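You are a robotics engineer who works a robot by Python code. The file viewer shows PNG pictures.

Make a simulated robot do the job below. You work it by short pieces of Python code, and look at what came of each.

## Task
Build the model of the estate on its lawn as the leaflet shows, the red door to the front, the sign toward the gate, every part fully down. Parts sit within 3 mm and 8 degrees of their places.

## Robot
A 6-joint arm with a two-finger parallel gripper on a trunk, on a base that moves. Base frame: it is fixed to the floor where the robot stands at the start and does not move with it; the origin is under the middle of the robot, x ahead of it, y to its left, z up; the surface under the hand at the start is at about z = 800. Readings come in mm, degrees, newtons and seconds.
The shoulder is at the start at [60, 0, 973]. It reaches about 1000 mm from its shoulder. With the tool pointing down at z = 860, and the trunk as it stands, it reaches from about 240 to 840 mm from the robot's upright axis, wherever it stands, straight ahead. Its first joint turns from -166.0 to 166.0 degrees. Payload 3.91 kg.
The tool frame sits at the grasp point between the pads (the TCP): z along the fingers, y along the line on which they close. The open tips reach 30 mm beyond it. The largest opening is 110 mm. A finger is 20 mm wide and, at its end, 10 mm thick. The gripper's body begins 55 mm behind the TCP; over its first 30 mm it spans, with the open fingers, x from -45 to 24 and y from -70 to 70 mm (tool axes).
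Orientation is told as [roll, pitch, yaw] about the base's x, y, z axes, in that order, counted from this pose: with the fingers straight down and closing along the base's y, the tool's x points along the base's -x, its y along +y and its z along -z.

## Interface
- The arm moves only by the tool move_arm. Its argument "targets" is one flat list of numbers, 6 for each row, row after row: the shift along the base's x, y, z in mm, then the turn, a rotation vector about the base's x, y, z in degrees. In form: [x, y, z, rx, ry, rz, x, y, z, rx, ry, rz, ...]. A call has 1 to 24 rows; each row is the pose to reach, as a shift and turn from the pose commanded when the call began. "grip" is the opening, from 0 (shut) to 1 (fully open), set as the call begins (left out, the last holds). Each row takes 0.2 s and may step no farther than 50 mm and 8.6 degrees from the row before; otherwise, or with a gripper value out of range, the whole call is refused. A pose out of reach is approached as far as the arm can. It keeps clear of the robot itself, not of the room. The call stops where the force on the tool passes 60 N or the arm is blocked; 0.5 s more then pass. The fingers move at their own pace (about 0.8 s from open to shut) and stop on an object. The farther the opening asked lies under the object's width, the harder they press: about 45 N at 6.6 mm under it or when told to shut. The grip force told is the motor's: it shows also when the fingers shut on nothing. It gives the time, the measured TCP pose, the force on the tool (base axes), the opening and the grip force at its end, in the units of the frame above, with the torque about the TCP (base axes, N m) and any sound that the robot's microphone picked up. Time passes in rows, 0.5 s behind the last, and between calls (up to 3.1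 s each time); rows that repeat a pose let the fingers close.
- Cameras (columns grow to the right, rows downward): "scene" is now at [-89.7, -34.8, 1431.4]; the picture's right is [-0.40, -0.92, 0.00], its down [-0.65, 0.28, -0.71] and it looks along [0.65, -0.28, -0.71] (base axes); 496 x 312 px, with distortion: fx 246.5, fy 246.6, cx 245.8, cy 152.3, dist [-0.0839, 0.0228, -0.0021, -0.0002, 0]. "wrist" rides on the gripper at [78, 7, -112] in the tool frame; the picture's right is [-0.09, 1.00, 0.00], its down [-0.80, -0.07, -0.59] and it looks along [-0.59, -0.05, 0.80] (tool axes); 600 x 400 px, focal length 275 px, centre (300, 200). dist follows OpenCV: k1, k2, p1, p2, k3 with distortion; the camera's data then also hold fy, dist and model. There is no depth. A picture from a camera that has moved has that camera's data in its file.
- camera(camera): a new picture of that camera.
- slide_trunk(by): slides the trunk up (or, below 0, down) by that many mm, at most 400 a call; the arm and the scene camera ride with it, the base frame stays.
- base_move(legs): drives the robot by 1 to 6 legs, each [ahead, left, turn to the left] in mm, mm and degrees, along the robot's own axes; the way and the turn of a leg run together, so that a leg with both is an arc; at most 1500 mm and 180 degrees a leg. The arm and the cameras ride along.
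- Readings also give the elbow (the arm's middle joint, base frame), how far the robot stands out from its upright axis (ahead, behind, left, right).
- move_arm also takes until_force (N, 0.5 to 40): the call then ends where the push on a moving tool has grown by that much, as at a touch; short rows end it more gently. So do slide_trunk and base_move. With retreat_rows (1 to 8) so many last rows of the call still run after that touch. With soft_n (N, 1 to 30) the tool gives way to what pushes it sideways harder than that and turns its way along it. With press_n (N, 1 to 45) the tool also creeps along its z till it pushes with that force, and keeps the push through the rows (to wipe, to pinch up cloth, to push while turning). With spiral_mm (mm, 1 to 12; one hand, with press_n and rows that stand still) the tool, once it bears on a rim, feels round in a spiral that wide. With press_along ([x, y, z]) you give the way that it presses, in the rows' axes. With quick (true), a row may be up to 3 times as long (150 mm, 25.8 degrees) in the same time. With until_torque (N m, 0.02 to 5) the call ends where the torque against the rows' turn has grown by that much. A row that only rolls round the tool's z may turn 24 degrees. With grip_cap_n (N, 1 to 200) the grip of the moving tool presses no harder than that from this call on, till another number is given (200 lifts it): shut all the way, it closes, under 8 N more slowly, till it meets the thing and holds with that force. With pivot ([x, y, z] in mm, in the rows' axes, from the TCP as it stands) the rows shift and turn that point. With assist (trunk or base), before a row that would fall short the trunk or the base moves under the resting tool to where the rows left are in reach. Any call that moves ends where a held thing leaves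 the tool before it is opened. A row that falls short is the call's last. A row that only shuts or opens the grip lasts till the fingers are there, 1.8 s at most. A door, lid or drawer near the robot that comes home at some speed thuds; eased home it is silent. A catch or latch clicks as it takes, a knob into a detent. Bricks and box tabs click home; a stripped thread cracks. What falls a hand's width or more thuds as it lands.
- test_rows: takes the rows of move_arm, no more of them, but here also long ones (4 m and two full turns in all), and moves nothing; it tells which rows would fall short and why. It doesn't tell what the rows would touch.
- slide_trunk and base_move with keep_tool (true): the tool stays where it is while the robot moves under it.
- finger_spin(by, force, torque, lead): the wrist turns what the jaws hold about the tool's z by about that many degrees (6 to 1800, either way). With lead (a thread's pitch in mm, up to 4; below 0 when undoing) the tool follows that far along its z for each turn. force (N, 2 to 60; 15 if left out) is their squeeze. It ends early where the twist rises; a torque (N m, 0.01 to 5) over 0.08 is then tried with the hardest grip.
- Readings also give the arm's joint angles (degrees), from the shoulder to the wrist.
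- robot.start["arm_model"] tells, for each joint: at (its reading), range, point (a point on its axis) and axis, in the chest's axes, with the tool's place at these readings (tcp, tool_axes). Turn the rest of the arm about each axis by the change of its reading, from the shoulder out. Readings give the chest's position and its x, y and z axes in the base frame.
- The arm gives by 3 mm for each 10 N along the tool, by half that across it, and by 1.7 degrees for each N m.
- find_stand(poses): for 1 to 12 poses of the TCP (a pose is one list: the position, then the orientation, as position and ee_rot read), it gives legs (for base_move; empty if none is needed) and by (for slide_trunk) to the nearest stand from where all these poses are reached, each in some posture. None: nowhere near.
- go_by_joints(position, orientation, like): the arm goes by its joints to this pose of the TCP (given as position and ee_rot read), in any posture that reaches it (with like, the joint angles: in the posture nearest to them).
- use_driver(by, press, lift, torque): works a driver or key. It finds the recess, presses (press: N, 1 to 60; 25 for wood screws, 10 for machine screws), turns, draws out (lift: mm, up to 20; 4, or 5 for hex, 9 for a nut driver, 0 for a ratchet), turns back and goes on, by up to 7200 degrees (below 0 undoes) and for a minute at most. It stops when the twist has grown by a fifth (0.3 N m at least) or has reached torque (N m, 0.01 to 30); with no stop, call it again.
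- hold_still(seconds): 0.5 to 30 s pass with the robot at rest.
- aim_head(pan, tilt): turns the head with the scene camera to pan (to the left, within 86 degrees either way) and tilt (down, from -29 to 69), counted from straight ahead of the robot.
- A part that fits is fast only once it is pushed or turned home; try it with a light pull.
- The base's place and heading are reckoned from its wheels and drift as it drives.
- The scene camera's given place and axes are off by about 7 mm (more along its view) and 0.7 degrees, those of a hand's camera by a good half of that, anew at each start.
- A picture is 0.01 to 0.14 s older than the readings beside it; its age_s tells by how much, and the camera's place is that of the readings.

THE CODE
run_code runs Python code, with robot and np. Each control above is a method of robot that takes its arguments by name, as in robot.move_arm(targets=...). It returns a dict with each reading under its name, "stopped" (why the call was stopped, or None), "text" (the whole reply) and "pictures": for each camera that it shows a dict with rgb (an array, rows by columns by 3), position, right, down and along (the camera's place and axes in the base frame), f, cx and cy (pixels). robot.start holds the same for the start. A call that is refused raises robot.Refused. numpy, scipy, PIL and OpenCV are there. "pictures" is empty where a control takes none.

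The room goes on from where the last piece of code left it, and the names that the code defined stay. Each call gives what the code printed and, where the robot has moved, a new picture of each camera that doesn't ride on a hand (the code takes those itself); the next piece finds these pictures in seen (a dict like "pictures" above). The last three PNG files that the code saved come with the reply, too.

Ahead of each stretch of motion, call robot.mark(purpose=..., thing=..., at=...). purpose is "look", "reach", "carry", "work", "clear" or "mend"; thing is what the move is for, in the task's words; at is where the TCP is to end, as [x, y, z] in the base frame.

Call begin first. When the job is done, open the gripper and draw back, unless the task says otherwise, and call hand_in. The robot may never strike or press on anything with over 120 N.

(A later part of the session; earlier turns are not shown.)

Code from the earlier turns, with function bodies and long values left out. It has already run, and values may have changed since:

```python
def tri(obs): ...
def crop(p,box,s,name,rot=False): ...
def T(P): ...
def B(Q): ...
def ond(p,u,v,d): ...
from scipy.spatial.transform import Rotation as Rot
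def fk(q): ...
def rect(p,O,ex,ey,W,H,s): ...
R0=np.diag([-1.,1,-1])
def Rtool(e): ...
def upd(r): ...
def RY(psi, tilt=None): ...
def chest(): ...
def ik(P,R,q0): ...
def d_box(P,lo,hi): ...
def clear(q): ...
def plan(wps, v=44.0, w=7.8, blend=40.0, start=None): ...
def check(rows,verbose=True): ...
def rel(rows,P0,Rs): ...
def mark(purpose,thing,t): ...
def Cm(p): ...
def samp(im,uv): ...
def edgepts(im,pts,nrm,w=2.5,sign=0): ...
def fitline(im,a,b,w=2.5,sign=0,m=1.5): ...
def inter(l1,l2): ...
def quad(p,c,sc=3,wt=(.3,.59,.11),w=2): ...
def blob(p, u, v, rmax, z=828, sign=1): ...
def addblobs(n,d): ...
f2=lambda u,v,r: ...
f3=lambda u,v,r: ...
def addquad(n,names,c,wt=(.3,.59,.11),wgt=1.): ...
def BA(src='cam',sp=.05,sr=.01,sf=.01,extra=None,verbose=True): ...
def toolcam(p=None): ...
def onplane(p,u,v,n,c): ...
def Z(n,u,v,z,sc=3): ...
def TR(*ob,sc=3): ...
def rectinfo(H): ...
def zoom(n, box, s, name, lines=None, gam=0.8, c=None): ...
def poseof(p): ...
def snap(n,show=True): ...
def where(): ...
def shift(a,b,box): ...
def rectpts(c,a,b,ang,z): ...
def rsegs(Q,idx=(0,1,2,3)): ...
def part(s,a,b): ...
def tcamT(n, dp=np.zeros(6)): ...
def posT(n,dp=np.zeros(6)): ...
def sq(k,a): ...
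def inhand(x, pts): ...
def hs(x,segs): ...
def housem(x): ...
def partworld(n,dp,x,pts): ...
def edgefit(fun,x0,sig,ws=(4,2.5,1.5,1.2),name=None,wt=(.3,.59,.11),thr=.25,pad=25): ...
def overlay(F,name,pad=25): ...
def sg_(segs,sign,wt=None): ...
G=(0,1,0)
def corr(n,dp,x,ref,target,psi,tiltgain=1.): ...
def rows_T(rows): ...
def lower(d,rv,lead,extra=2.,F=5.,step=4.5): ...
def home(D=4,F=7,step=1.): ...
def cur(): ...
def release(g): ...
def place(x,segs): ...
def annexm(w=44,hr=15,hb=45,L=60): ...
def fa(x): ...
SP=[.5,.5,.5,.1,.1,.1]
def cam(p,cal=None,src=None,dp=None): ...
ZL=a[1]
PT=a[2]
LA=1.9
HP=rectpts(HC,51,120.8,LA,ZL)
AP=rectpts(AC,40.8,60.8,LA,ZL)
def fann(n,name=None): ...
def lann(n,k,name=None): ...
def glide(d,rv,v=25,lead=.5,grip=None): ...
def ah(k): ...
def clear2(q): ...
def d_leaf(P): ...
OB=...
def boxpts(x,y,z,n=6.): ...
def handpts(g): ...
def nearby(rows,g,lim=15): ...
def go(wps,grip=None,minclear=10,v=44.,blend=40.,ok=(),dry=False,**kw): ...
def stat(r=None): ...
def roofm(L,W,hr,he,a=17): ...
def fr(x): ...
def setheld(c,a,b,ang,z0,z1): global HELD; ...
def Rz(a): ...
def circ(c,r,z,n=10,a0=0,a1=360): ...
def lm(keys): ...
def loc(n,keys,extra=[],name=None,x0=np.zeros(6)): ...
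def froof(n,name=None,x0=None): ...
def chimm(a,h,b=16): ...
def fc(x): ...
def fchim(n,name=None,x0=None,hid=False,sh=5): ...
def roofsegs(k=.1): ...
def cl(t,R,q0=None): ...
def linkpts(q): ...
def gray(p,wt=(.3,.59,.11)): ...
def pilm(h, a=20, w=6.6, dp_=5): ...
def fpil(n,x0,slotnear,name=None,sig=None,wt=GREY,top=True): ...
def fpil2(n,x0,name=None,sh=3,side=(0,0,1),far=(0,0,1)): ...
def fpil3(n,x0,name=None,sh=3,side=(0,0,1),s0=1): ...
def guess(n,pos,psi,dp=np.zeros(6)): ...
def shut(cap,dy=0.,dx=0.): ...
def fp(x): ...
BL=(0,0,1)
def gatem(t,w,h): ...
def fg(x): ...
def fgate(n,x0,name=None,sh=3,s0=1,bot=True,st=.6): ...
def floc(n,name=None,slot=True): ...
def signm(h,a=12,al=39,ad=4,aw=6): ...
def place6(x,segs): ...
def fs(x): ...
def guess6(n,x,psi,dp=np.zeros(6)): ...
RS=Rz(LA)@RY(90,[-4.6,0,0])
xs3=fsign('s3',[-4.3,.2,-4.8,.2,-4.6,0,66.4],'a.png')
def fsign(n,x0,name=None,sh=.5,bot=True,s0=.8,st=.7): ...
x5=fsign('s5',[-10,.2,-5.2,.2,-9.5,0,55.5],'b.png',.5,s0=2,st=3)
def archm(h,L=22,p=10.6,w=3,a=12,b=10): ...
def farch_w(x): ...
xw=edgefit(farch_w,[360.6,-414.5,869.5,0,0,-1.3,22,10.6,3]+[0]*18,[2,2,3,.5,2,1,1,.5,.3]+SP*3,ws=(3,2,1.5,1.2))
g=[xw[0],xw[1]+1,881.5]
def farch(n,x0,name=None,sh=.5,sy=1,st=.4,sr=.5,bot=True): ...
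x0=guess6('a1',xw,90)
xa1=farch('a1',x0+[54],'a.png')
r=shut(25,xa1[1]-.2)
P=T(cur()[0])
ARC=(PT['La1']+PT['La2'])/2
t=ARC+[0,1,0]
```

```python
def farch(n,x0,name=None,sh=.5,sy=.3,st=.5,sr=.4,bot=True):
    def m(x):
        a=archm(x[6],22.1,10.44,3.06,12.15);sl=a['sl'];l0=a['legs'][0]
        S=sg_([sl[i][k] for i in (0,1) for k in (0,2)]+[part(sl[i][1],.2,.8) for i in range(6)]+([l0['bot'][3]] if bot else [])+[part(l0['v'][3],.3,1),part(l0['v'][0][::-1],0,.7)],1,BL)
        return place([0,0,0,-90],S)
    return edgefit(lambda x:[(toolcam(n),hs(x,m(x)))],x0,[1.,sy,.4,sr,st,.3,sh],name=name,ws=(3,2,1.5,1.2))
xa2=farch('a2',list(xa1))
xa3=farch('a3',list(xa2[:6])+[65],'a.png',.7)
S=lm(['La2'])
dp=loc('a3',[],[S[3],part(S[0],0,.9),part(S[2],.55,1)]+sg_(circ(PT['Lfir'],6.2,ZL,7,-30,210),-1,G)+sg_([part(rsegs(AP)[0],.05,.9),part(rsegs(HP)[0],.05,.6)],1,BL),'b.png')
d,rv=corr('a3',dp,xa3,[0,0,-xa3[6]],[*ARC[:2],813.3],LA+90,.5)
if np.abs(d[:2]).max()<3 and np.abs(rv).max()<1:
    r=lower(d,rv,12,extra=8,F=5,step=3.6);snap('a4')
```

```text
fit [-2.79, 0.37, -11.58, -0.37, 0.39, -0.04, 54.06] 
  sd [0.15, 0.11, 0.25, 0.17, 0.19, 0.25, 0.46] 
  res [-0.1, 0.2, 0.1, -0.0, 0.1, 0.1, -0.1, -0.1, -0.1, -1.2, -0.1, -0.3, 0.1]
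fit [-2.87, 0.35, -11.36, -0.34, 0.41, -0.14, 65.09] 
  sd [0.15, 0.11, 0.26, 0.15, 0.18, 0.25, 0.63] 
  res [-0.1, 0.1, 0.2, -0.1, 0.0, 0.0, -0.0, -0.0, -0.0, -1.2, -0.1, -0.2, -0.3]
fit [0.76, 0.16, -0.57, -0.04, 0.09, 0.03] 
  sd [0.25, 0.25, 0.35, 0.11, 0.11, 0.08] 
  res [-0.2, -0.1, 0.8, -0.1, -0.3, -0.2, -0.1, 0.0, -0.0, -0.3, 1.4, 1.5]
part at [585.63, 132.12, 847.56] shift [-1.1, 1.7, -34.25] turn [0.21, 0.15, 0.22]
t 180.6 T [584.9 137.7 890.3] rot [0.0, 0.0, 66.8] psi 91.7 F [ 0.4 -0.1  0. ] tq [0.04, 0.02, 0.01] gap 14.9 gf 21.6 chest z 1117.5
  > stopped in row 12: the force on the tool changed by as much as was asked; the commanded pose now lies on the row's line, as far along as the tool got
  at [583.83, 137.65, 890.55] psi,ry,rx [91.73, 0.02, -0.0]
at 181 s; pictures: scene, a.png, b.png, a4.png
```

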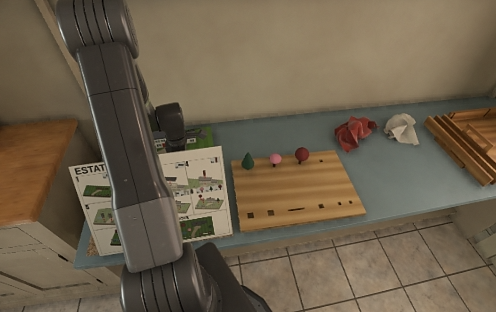

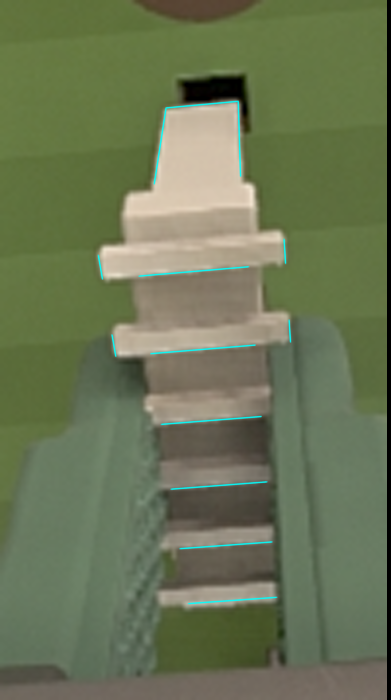

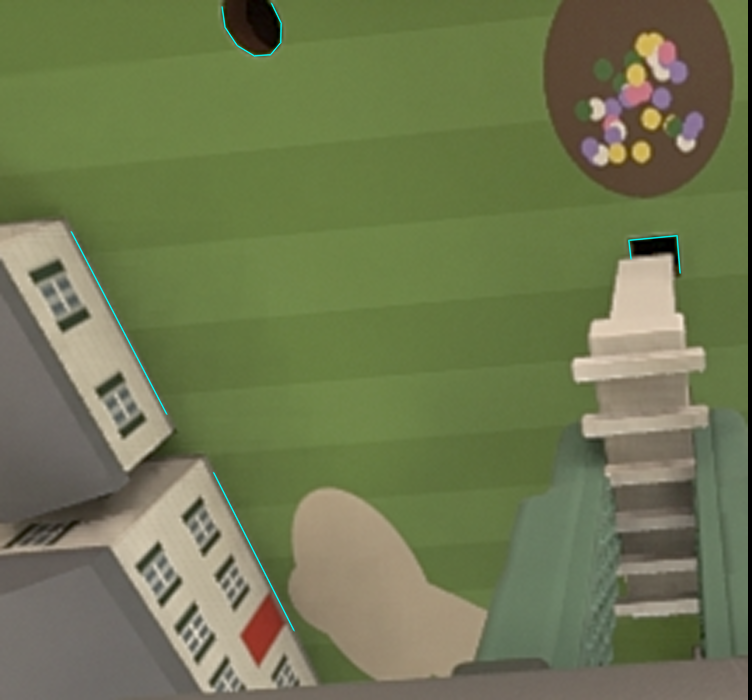

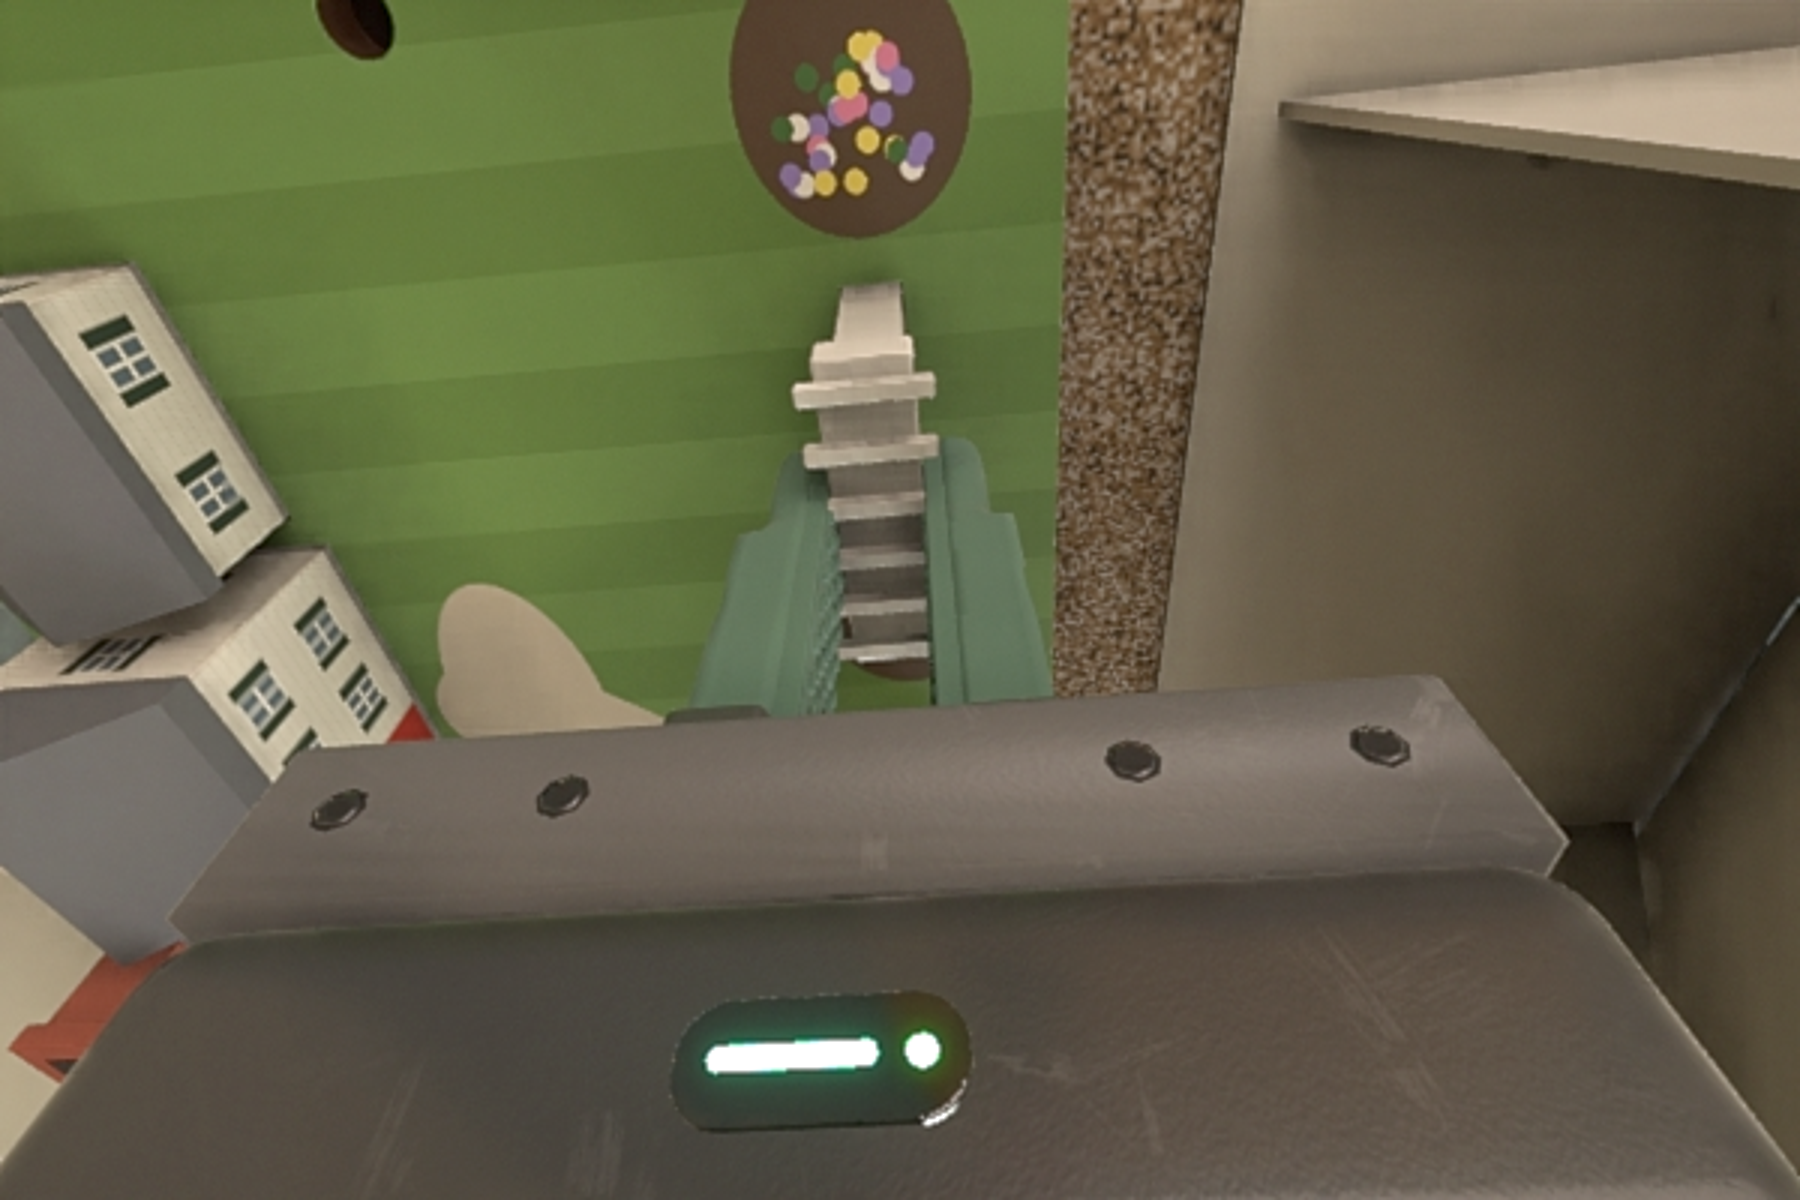

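```python
def ellsil(c,ctr,a,cz,n=16,R=np.eye(3),idx=None):
    A=R@np.diag([a,a,cz]);o=np.linalg.solve(A,c['position']-ctr);D=np.linalg.norm(o);w=o/D
    u=np.linalg.solve(A,c['right']);u-=w*(u@w);u/=np.linalg.norm(u);v=np.cross(u,w)
    t=np.linspace(0,2*np.pi,n+1);r=np.sqrt(1-1/D**2)*(1+(2*np.pi/n)**2/9)
    P=(w/D+r*(np.cos(t)[:,None]*u+np.sin(t)[:,None]*v))@A.T+ctr
    return [(P[i%n],P[i%n+1]) for i in (idx if idx is not None else range(n))]  # 0 at picture right, 4 down, 8 left, 12 up
RN=('n',1,-1,0);PK=('n',.5,-1,.5)
def fm(x):
    V=[('b1',range(-4,6)),('n0',[-1,0,1,2,3,4,11,12,13]),('r0',[3,4,5,10,11,12]),('a0',range(7,13)),('s0',[9,10,13,14])]
    return [(tcamT(n),sg_(ellsil(tcamT(n),x[:3],x[3],x[4],idx=i),1,PK)) for n,i in V]
xm=edgefit(fm,[563,-309,868,23,23],[5,5,8,3,3],ws=(10,6,4,2.5,1.5));overlay(fm(xm)[:2],'a.png')
def fch(x):
    V=[('b1',range(-3,11)),('n0',range(6,13)),('g0',[-1,0,1,2,3,4,11,12,13]),('p0',[2,3,4,5,6,7,8,11,12,13])]
    return [(tcamT(n),sg_(ellsil(tcamT(n),x[:3],x[3],x[4],idx=i),1,PK)) for n,i in V]
xch=edgefit(fch,[565,-204,860,20,15],[5,5,8,3,3],ws=(10,6,4,2.5,1.5));overlay(fch(xch)[::3],'b.png')
HELD=None
mark('clear','the arch',[584,137,950])
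release(40);snap('a5',False);print(shift('a4','a5',(780,330,950,420)))
OB['arch']=(ARC[0],ARC[1],11,30,LA,879)
RT=RY(90,[20,0,0])
mark('reach','the dark red tree',[xm[0],xm[1]-5,xm[2]+17])
go([([584.5,137,945],RY(91.7)),([595,0,1000],RY(91,[8,0,0])),([568,-290,995],RT),([xm[0],xm[1]-12,950],RT)],blend=35,grip=66);where()
snap('m0')
```

```text
fit [562.78, -310.04, 869.3, 26.81, 25.8] 
  sd [0.13, 0.07, 0.14, 0.09, 0.2] 
  res [0.4, -0.2, -0.0, -0.3, -0.2, -0.4, -0.4, -0.4, -0.1, 0.0, 0.3, 0.3, 0.3, 0.3, 0.4, -0.1, -0.0, 0.1, -0.2, 1.6, 1.6, 1.7, -0.9, -1.6, -1.6, -0.3, 0.2, 0.2, 0.2, -0.2, -0.2, -0.9, -0.3, 1.4, 1.4]
fit [566.52, -205.55, 858.5, 23.48, 17.17] 
  sd [0.12, 0.06, 0.1, 0.07, 0.16] 
  res [-0.9, -1.0, -1.1, -1.5, -1.3, -0.7, 0.2, 0.3, -0.2, 0.1, -0.1, 0.3, 0.2, -0.0, 0.3, -0.2, 0.2, 0.2, -0.1, 0.4, 0.2, 0.1, -0.0, -0.1, 0.1, -0.1, 0.2, -0.5, -0.1, -1.5, -0.1, -0.5, -0.6, 0.1, -0.2, 0.4, 0.5, 0.2, -0.1, 0.8]
t 181.3 T [584.9 137.7 890.5] rot [0.1, 0.0, 66.8] psi 91.7 F [0.1 0.3 0.3] tq [0.01, 0.0, 0.0] gap 40.0 gf 0.1 chest z 1117.6
  > mean force: [0.2, -0.13, -0.35]
[-0.3 -0.5]
rows 15 clear 41 ('glgr', 'leaflet', array([584.1, 137.4, 908. ])) ikerr 0.0 jointmargin 32 q [  68.1   66.6    0.    44.4   14.6   83.1 -136.8]
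  near {}
t 185.3 T [ 562.8 -323.2  949.1] rot [-0.4, -19.8, 65.7] psi 90.6 F [-0.4  0.  -0.3] tq [0.02, 0.03, -0.02] gap 65.8 gf 0.0 chest z 1117.7
  at [562.89, -323.11, 949.24] psi,ry,rx [90.55, -0.19, 19.87]
at 185 s; pictures: scene, a.png, b.png, m0.png
```

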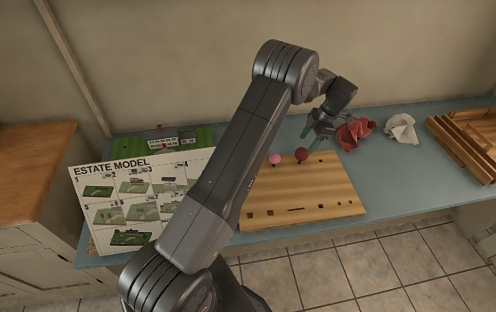

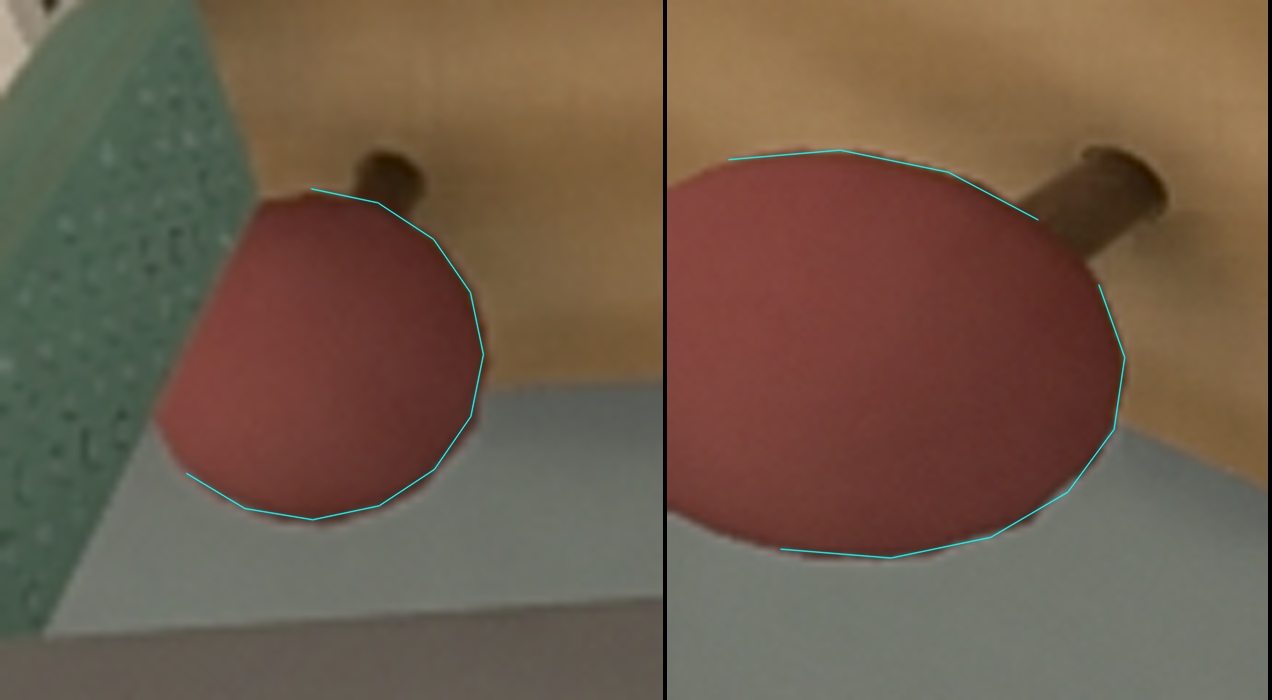

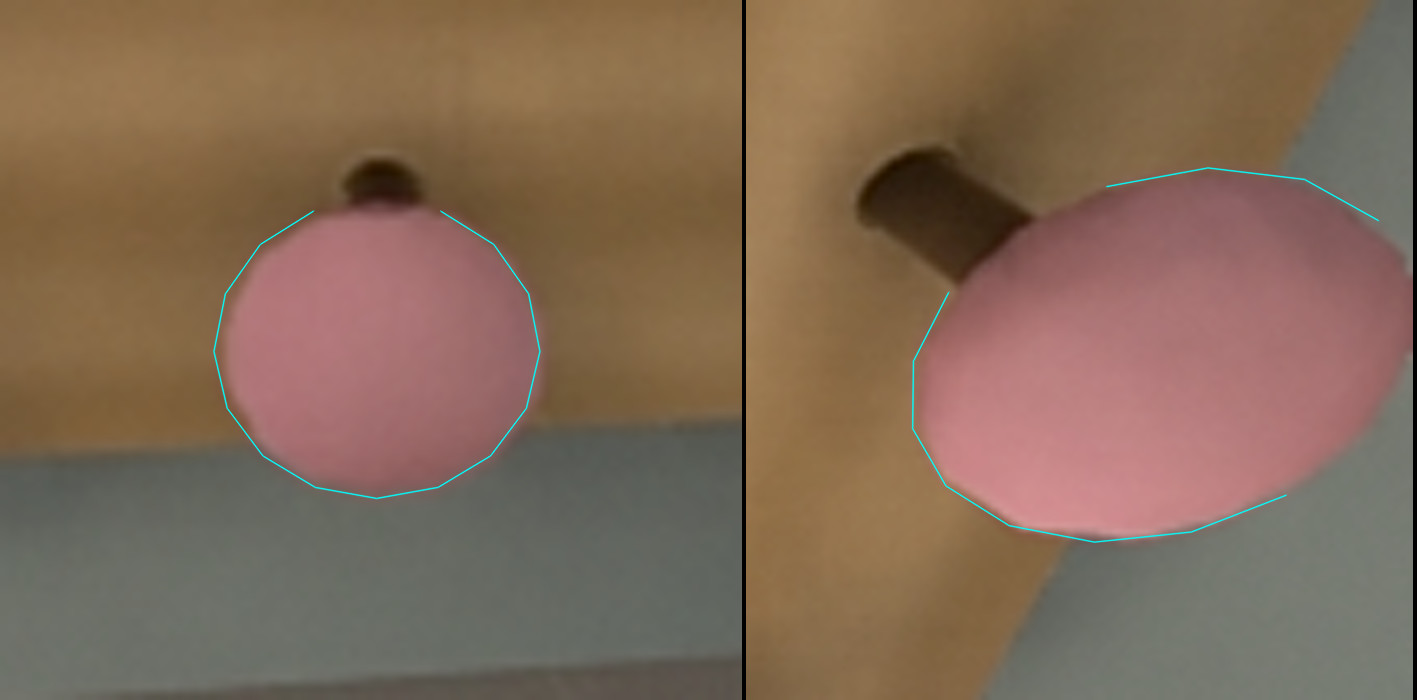

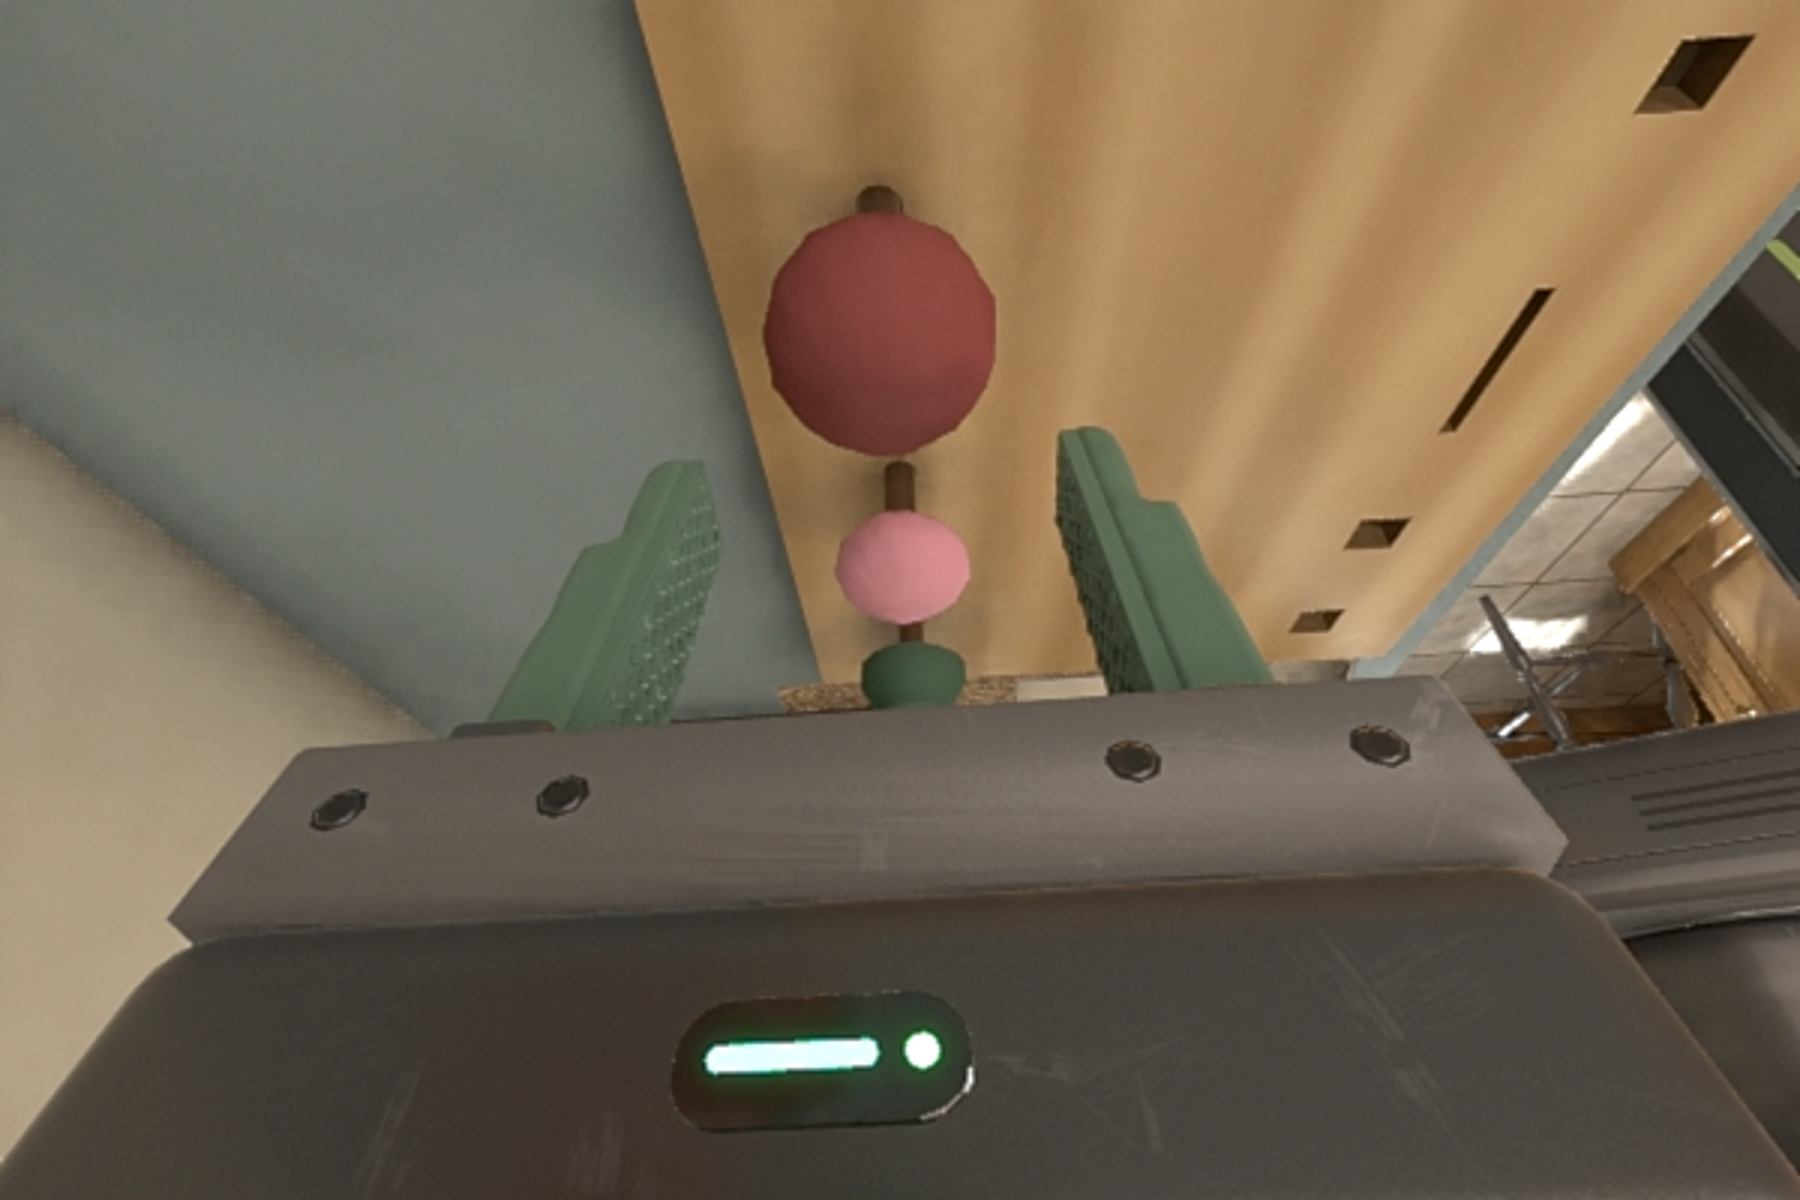

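```python
def treesegs(c,ctr,R,a,cz,h,rt,idx,k0=.5,foot=True,wc=PK,wtk=(1,1,1),sk=-1):
    S=sg_(ellsil(c,ctr,a,cz,R=R,idx=idx),1,wc) if idx else []
    o=R.T@(c['position']-ctr);an=np.arctan2(o[1],o[0]);W=lambda t,z,r=rt:ctr+R@np.array([r*np.cos(an+t),r*np.sin(an+t),z])
    T_=[(W(np.pi/2,-h*k0),W(np.pi/2,-h)),(W(-np.pi/2,-h),W(-np.pi/2,-h*k0))]
    if foot:
        ts=np.linspace(1.2,-1.2,4);T_+=[(W(ts[i],-h,rt*1.05),W(ts[i+1],-h,rt*1.05)) for i in range(3)]
    return S+sg_(T_,sk,wtk)
def ftree_w(n,x0,idx,k0,name=None):
    return edgefit(lambda x:[(tcamT(n),treesegs(tcamT(n),x[:3],np.eye(3),x[3],x[4],x[2]-815.5,6.1,idx,k0))],x0,[2,2,1,1,1],name=name,ws=(5,3,2,1.5))
xm=ftree_w('m0',[562.8,-310,869.3,26.3,25.8],list(range(-3,11)),.88)
OB['maple']=(xm[0],xm[1],26,20,0,895);OB['cherry']=(566.3,-205,23,23,0,876)
g=[xm[0],xm[1]-4.2,xm[2]+14.4]
go([([g[0],g[1]-4,g[2]+32],RT),(g,RT)],v=25,blend=10,grip=70);where();snap('m1',False)
def ftree(n,x0,idx,k0,name=None,sig=None,**kw):
    c=toolcam(n)
    return edgefit(lambda x:[(c,treesegs(c,R0@x[:3],R0@Rot.from_rotvec(x[3:6],degrees=True).as_matrix(),x[7],x[8],x[6],x[9],idx,k0,**kw))],x0,sig or [1,1,.7,.5,.5,.01,.5,.3,.3,.2],name=name,ws=(4,3,2,1.5))
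x0=guess('m1',xm[:3],90);print(np.round(x0,2))
xm1=ftree('m1',x0+[xm[2]-815.5,xm[3],xm[4],6.1],list(range(-3,11)),.7,'a.png')
```

```text
fit [562.86, -309.43, 869.53, 26.38, 26.61] 
  sd [0.06, 0.15, 0.25, 0.08, 0.34] 
  res [-0.3, 0.3, -0.4, -0.1, -0.0, 0.1, -0.4, -0.0, 0.0, 0.1, 0.0, 0.1, -0.3, -0.4, -0.0, -0.8, -0.3, 0.2, -0.1]
rows 5 clear 160 ('shel', 'leaflet', array([ 562.9, -313.6,  883.9])) ikerr 0.0 jointmargin 33 q [  67.5   71.3    0.    46.1   15.    76.8 -137.8]
  near {'maple': (9.0, [563.0, -314.0, 886.0])}
t 186.6 T [ 563.1 -313.9  884.3] rot [0.1, -20.2, 65.0] psi 89.9 F [-0.1 -0.   1. ] tq [0.0, -0.02, 0.0] gap 70.1 gf 0.1 chest z 1117.7
  at [563.07, -313.43, 884.65] psi,ry,rx [89.88, 0.13, 20.09]
[ -1.4   0.2 -15.6  -0.1  20.1   0.1]
fit [-1.62, -0.2, -15.49, -0.0, 20.19, 0.1, 54.14, 26.49, 26.62, 5.95] 
  sd [0.33, 0.07, 0.52, 0.16, 0.37, 0.01, 0.4, 0.13, 0.17, 0.14] 
  res [-0.1, -0.0, -0.5, -0.0, -0.2, 0.2, -0.1, -0.2, 0.3, 0.0, -0.2, 0.4, -0.2, -0.0, 0.2, 1.0, -0.2, 0.1, -0.2]
at 187 s; pictures: scene, a.png
```

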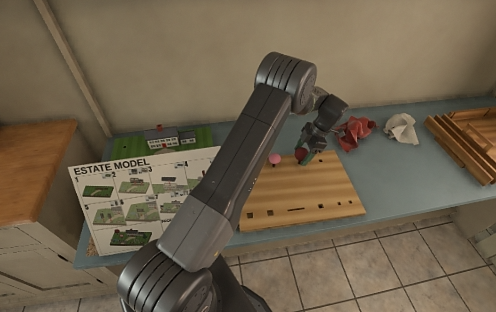

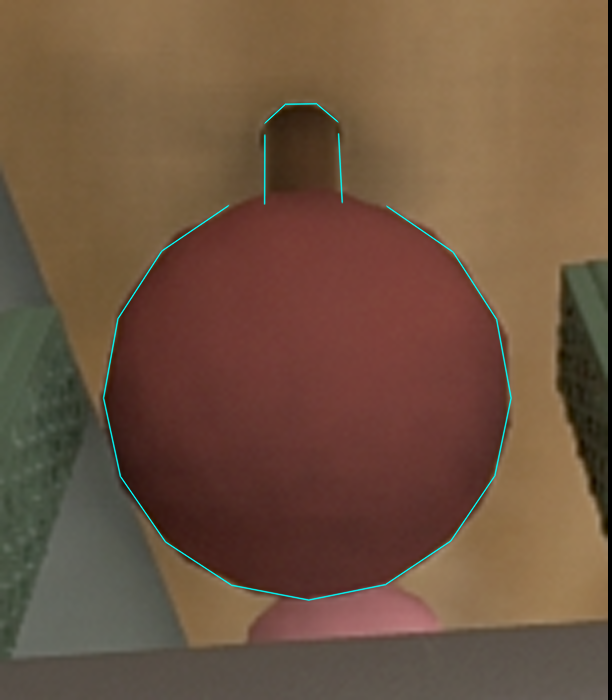

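```python
r=shut(25,xm1[1]-.2);snap('m2',False)
assert 44<r['finger_gap']<55
del OB['maple'];setheld(xm,6,6,0,803,845);h1=HELD;setheld(xm,24,24,0,845,895);HELD=np.vstack([h1,HELD])
P=T(cur()[0]);t=PT['Lmaple']+[0,-3.8,0]
mark('carry','the dark red tree',[t[0],t[1],893])
go([([P[0],P[1],930],cur()[1]),([620,-260,995],RT),([670,0,1000],RT),([690,300,1000],RT),([t[0],t[1],980],RT),([t[0],t[1],930],RT)],blend=25,ok=('board',),minclear=15);where()
snap('m3')
```

```text
t 189.0 T [ 564.  -312.9  885.4] rot [0.5, -20.0, 64.9] psi 89.8 F [-0.3 -1.3  0. ] tq [-0.05, 0.02, -0.03] gap 52.2 gf 22.5 chest z 1117.7
  > mean force: [-0.18, -0.67, -0.17]
rows 23 clear 25 ('glgr', 'wall', array([755.6, 390.9, 930. ])) ikerr 0.0 jointmargin 31 q [  2.9  66.9   0.   46.3  21.1  60.7 -77.4]
  near {'board': (0.0, [564.0, -312.0, 894.0])}
t 194.7 T [755.3 389.6 929.2] rot [-0.1, -20.1, 65.0] psi 89.9 F [-0.1 -0.3  0.1] tq [-0.05, 0.02, 0.02] gap 52.2 gf 22.4 chest z 1119.8
  at [754.98, 390.04, 929.71] psi,ry,rx [89.94, -0.12, 20.06]
at 195 s; pictures: scene, m3.png
```

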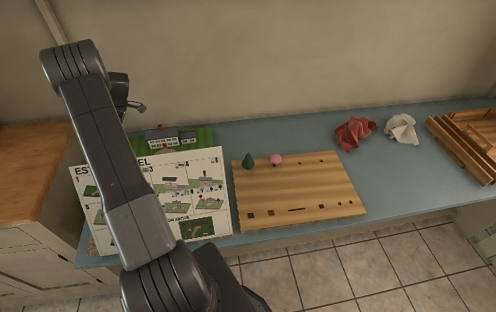

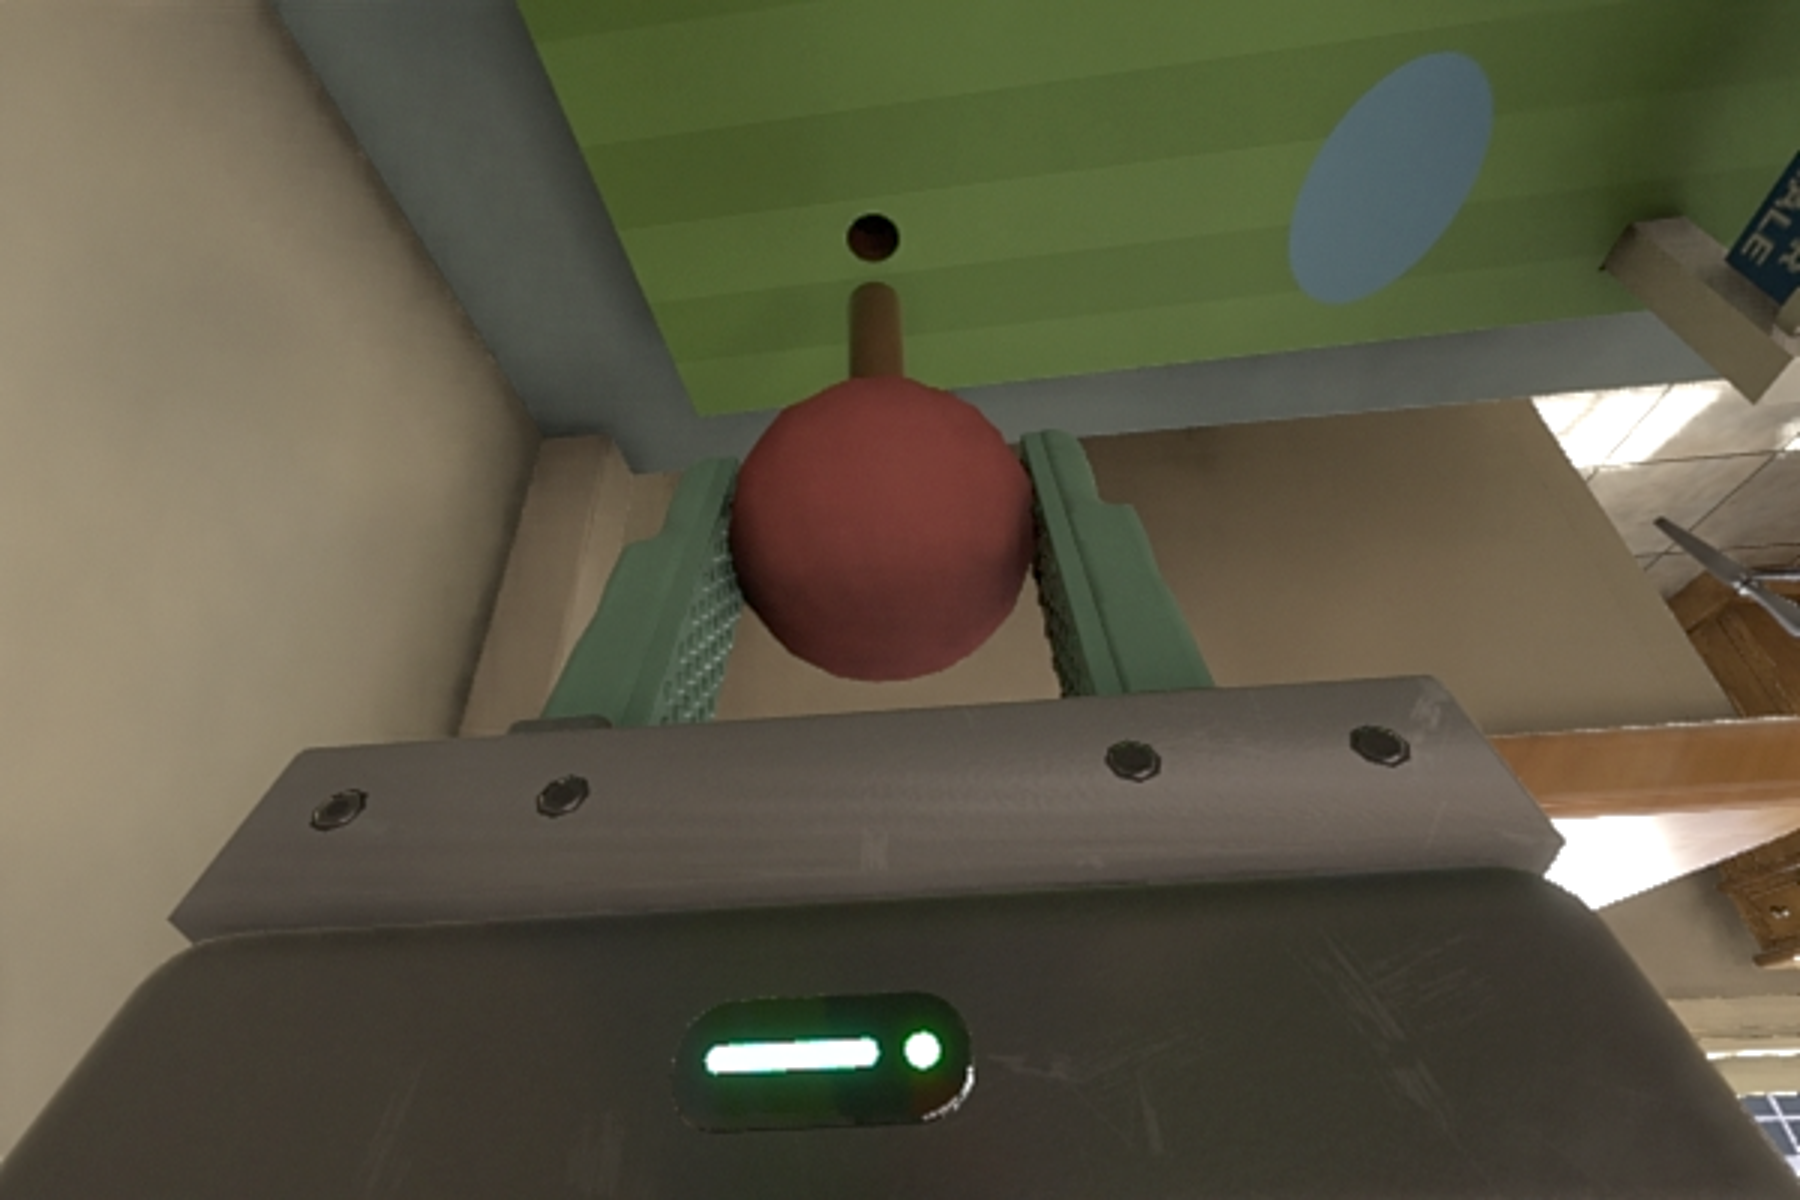

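```python
IDX=[-3,-2,2,3,4,5,9,10]
xm2=ftree('m2',list(xm1),IDX,.7,sig=[1,1,.5,1,1,.01,.3,.1,.1,.1])
TK=dict(wtk=(-.6,1,0),sk=-1)
xm3=ftree('m3',list(xm2[:6])+[65,26.5,26.6,5.8],IDX,.62,'a.png',sig=[.5,.5,.4,1,2,.01,.4,.1,.1,.2],**TK)
dp=loc('m3',['Lmaple'],name='b.png')
d,rv=corr('m3',dp,xm3,[0,0,-xm3[6]],[*PT['Lmaple'][:2],813.3],None,.7)
```

```text
fit [-1.28, 0.26, -15.3, -0.39, 21.34, 0.1, 54.24, 26.5, 26.62, 5.89] 
  sd [0.21, 0.08, 0.31, 0.18, 0.35, 0.01, 0.29, 0.09, 0.09, 0.09] 
  res [0.1, -0.0, -0.0, -0.1, -0.1, 0.1, -0.1, 0.2, 0.9, 0.3, -0.1, 0.0, -0.1]
fit [-1.38, 0.43, -15.2, -0.52, 19.58, 0.1, 64.96, 26.54, 26.61, 5.69] 
  sd [0.19, 0.08, 0.27, 0.12, 0.33, 0.01, 0.4, 0.08, 0.09, 0.09] 
  res [-0.1, -0.0, -0.1, -0.0, 0.0, -0.1, -0.1, 0.2, -0.0, 0.1, 0.1, 0.0, -0.0]
fit [0.41, -0.34, -0.45, -0.02, -0.01, -0.0] 
  sd [0.23, 0.43, 0.61, 0.12, 0.12, 0.2] 
  res [-0.2, -0.1, -0.2, -0.1, -0.1, -0.1, -0.1, -0.1, -0.1, -0.1]
part at [755.7, 394.13, 849.54] shift [0.56, 1.03, -36.22] turn [-0.32, 0.44, 0.0]
at 195 s; pictures: a.png, b.png
```

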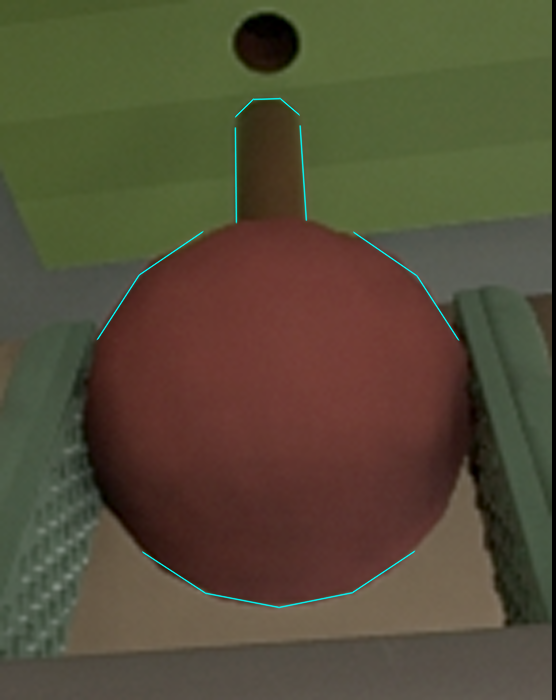

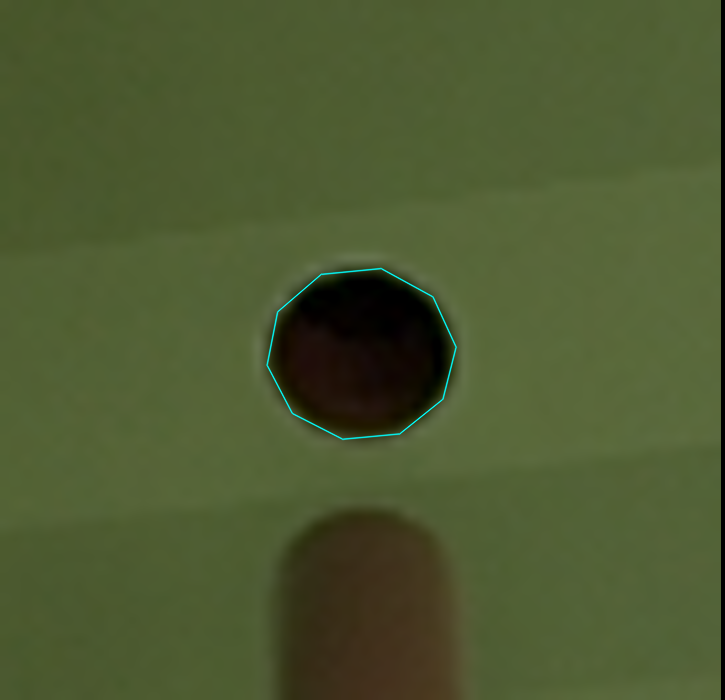

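```python
d[1]+=.3
r=lower(d,rv,12,extra=8,F=5,step=3.6);snap('m4')
```

```text
t 197.7 T [757.  390.6 892.5] rot [-0.1, -19.5, 65.0] psi 89.9 F [-0.1  0.   0.2] tq [0.01, -0.02, -0.01] gap 52.2 gf 22.4 chest z 1119.8
  > stopped in row 12: the force on the tool changed by as much as was asked; the commanded pose now lies on the row's line, as far along as the tool got
  at [755.89, 391.01, 892.55] psi,ry,rx [89.91, -0.11, 19.55]
at 198 s; pictures: scene, m4.png
```

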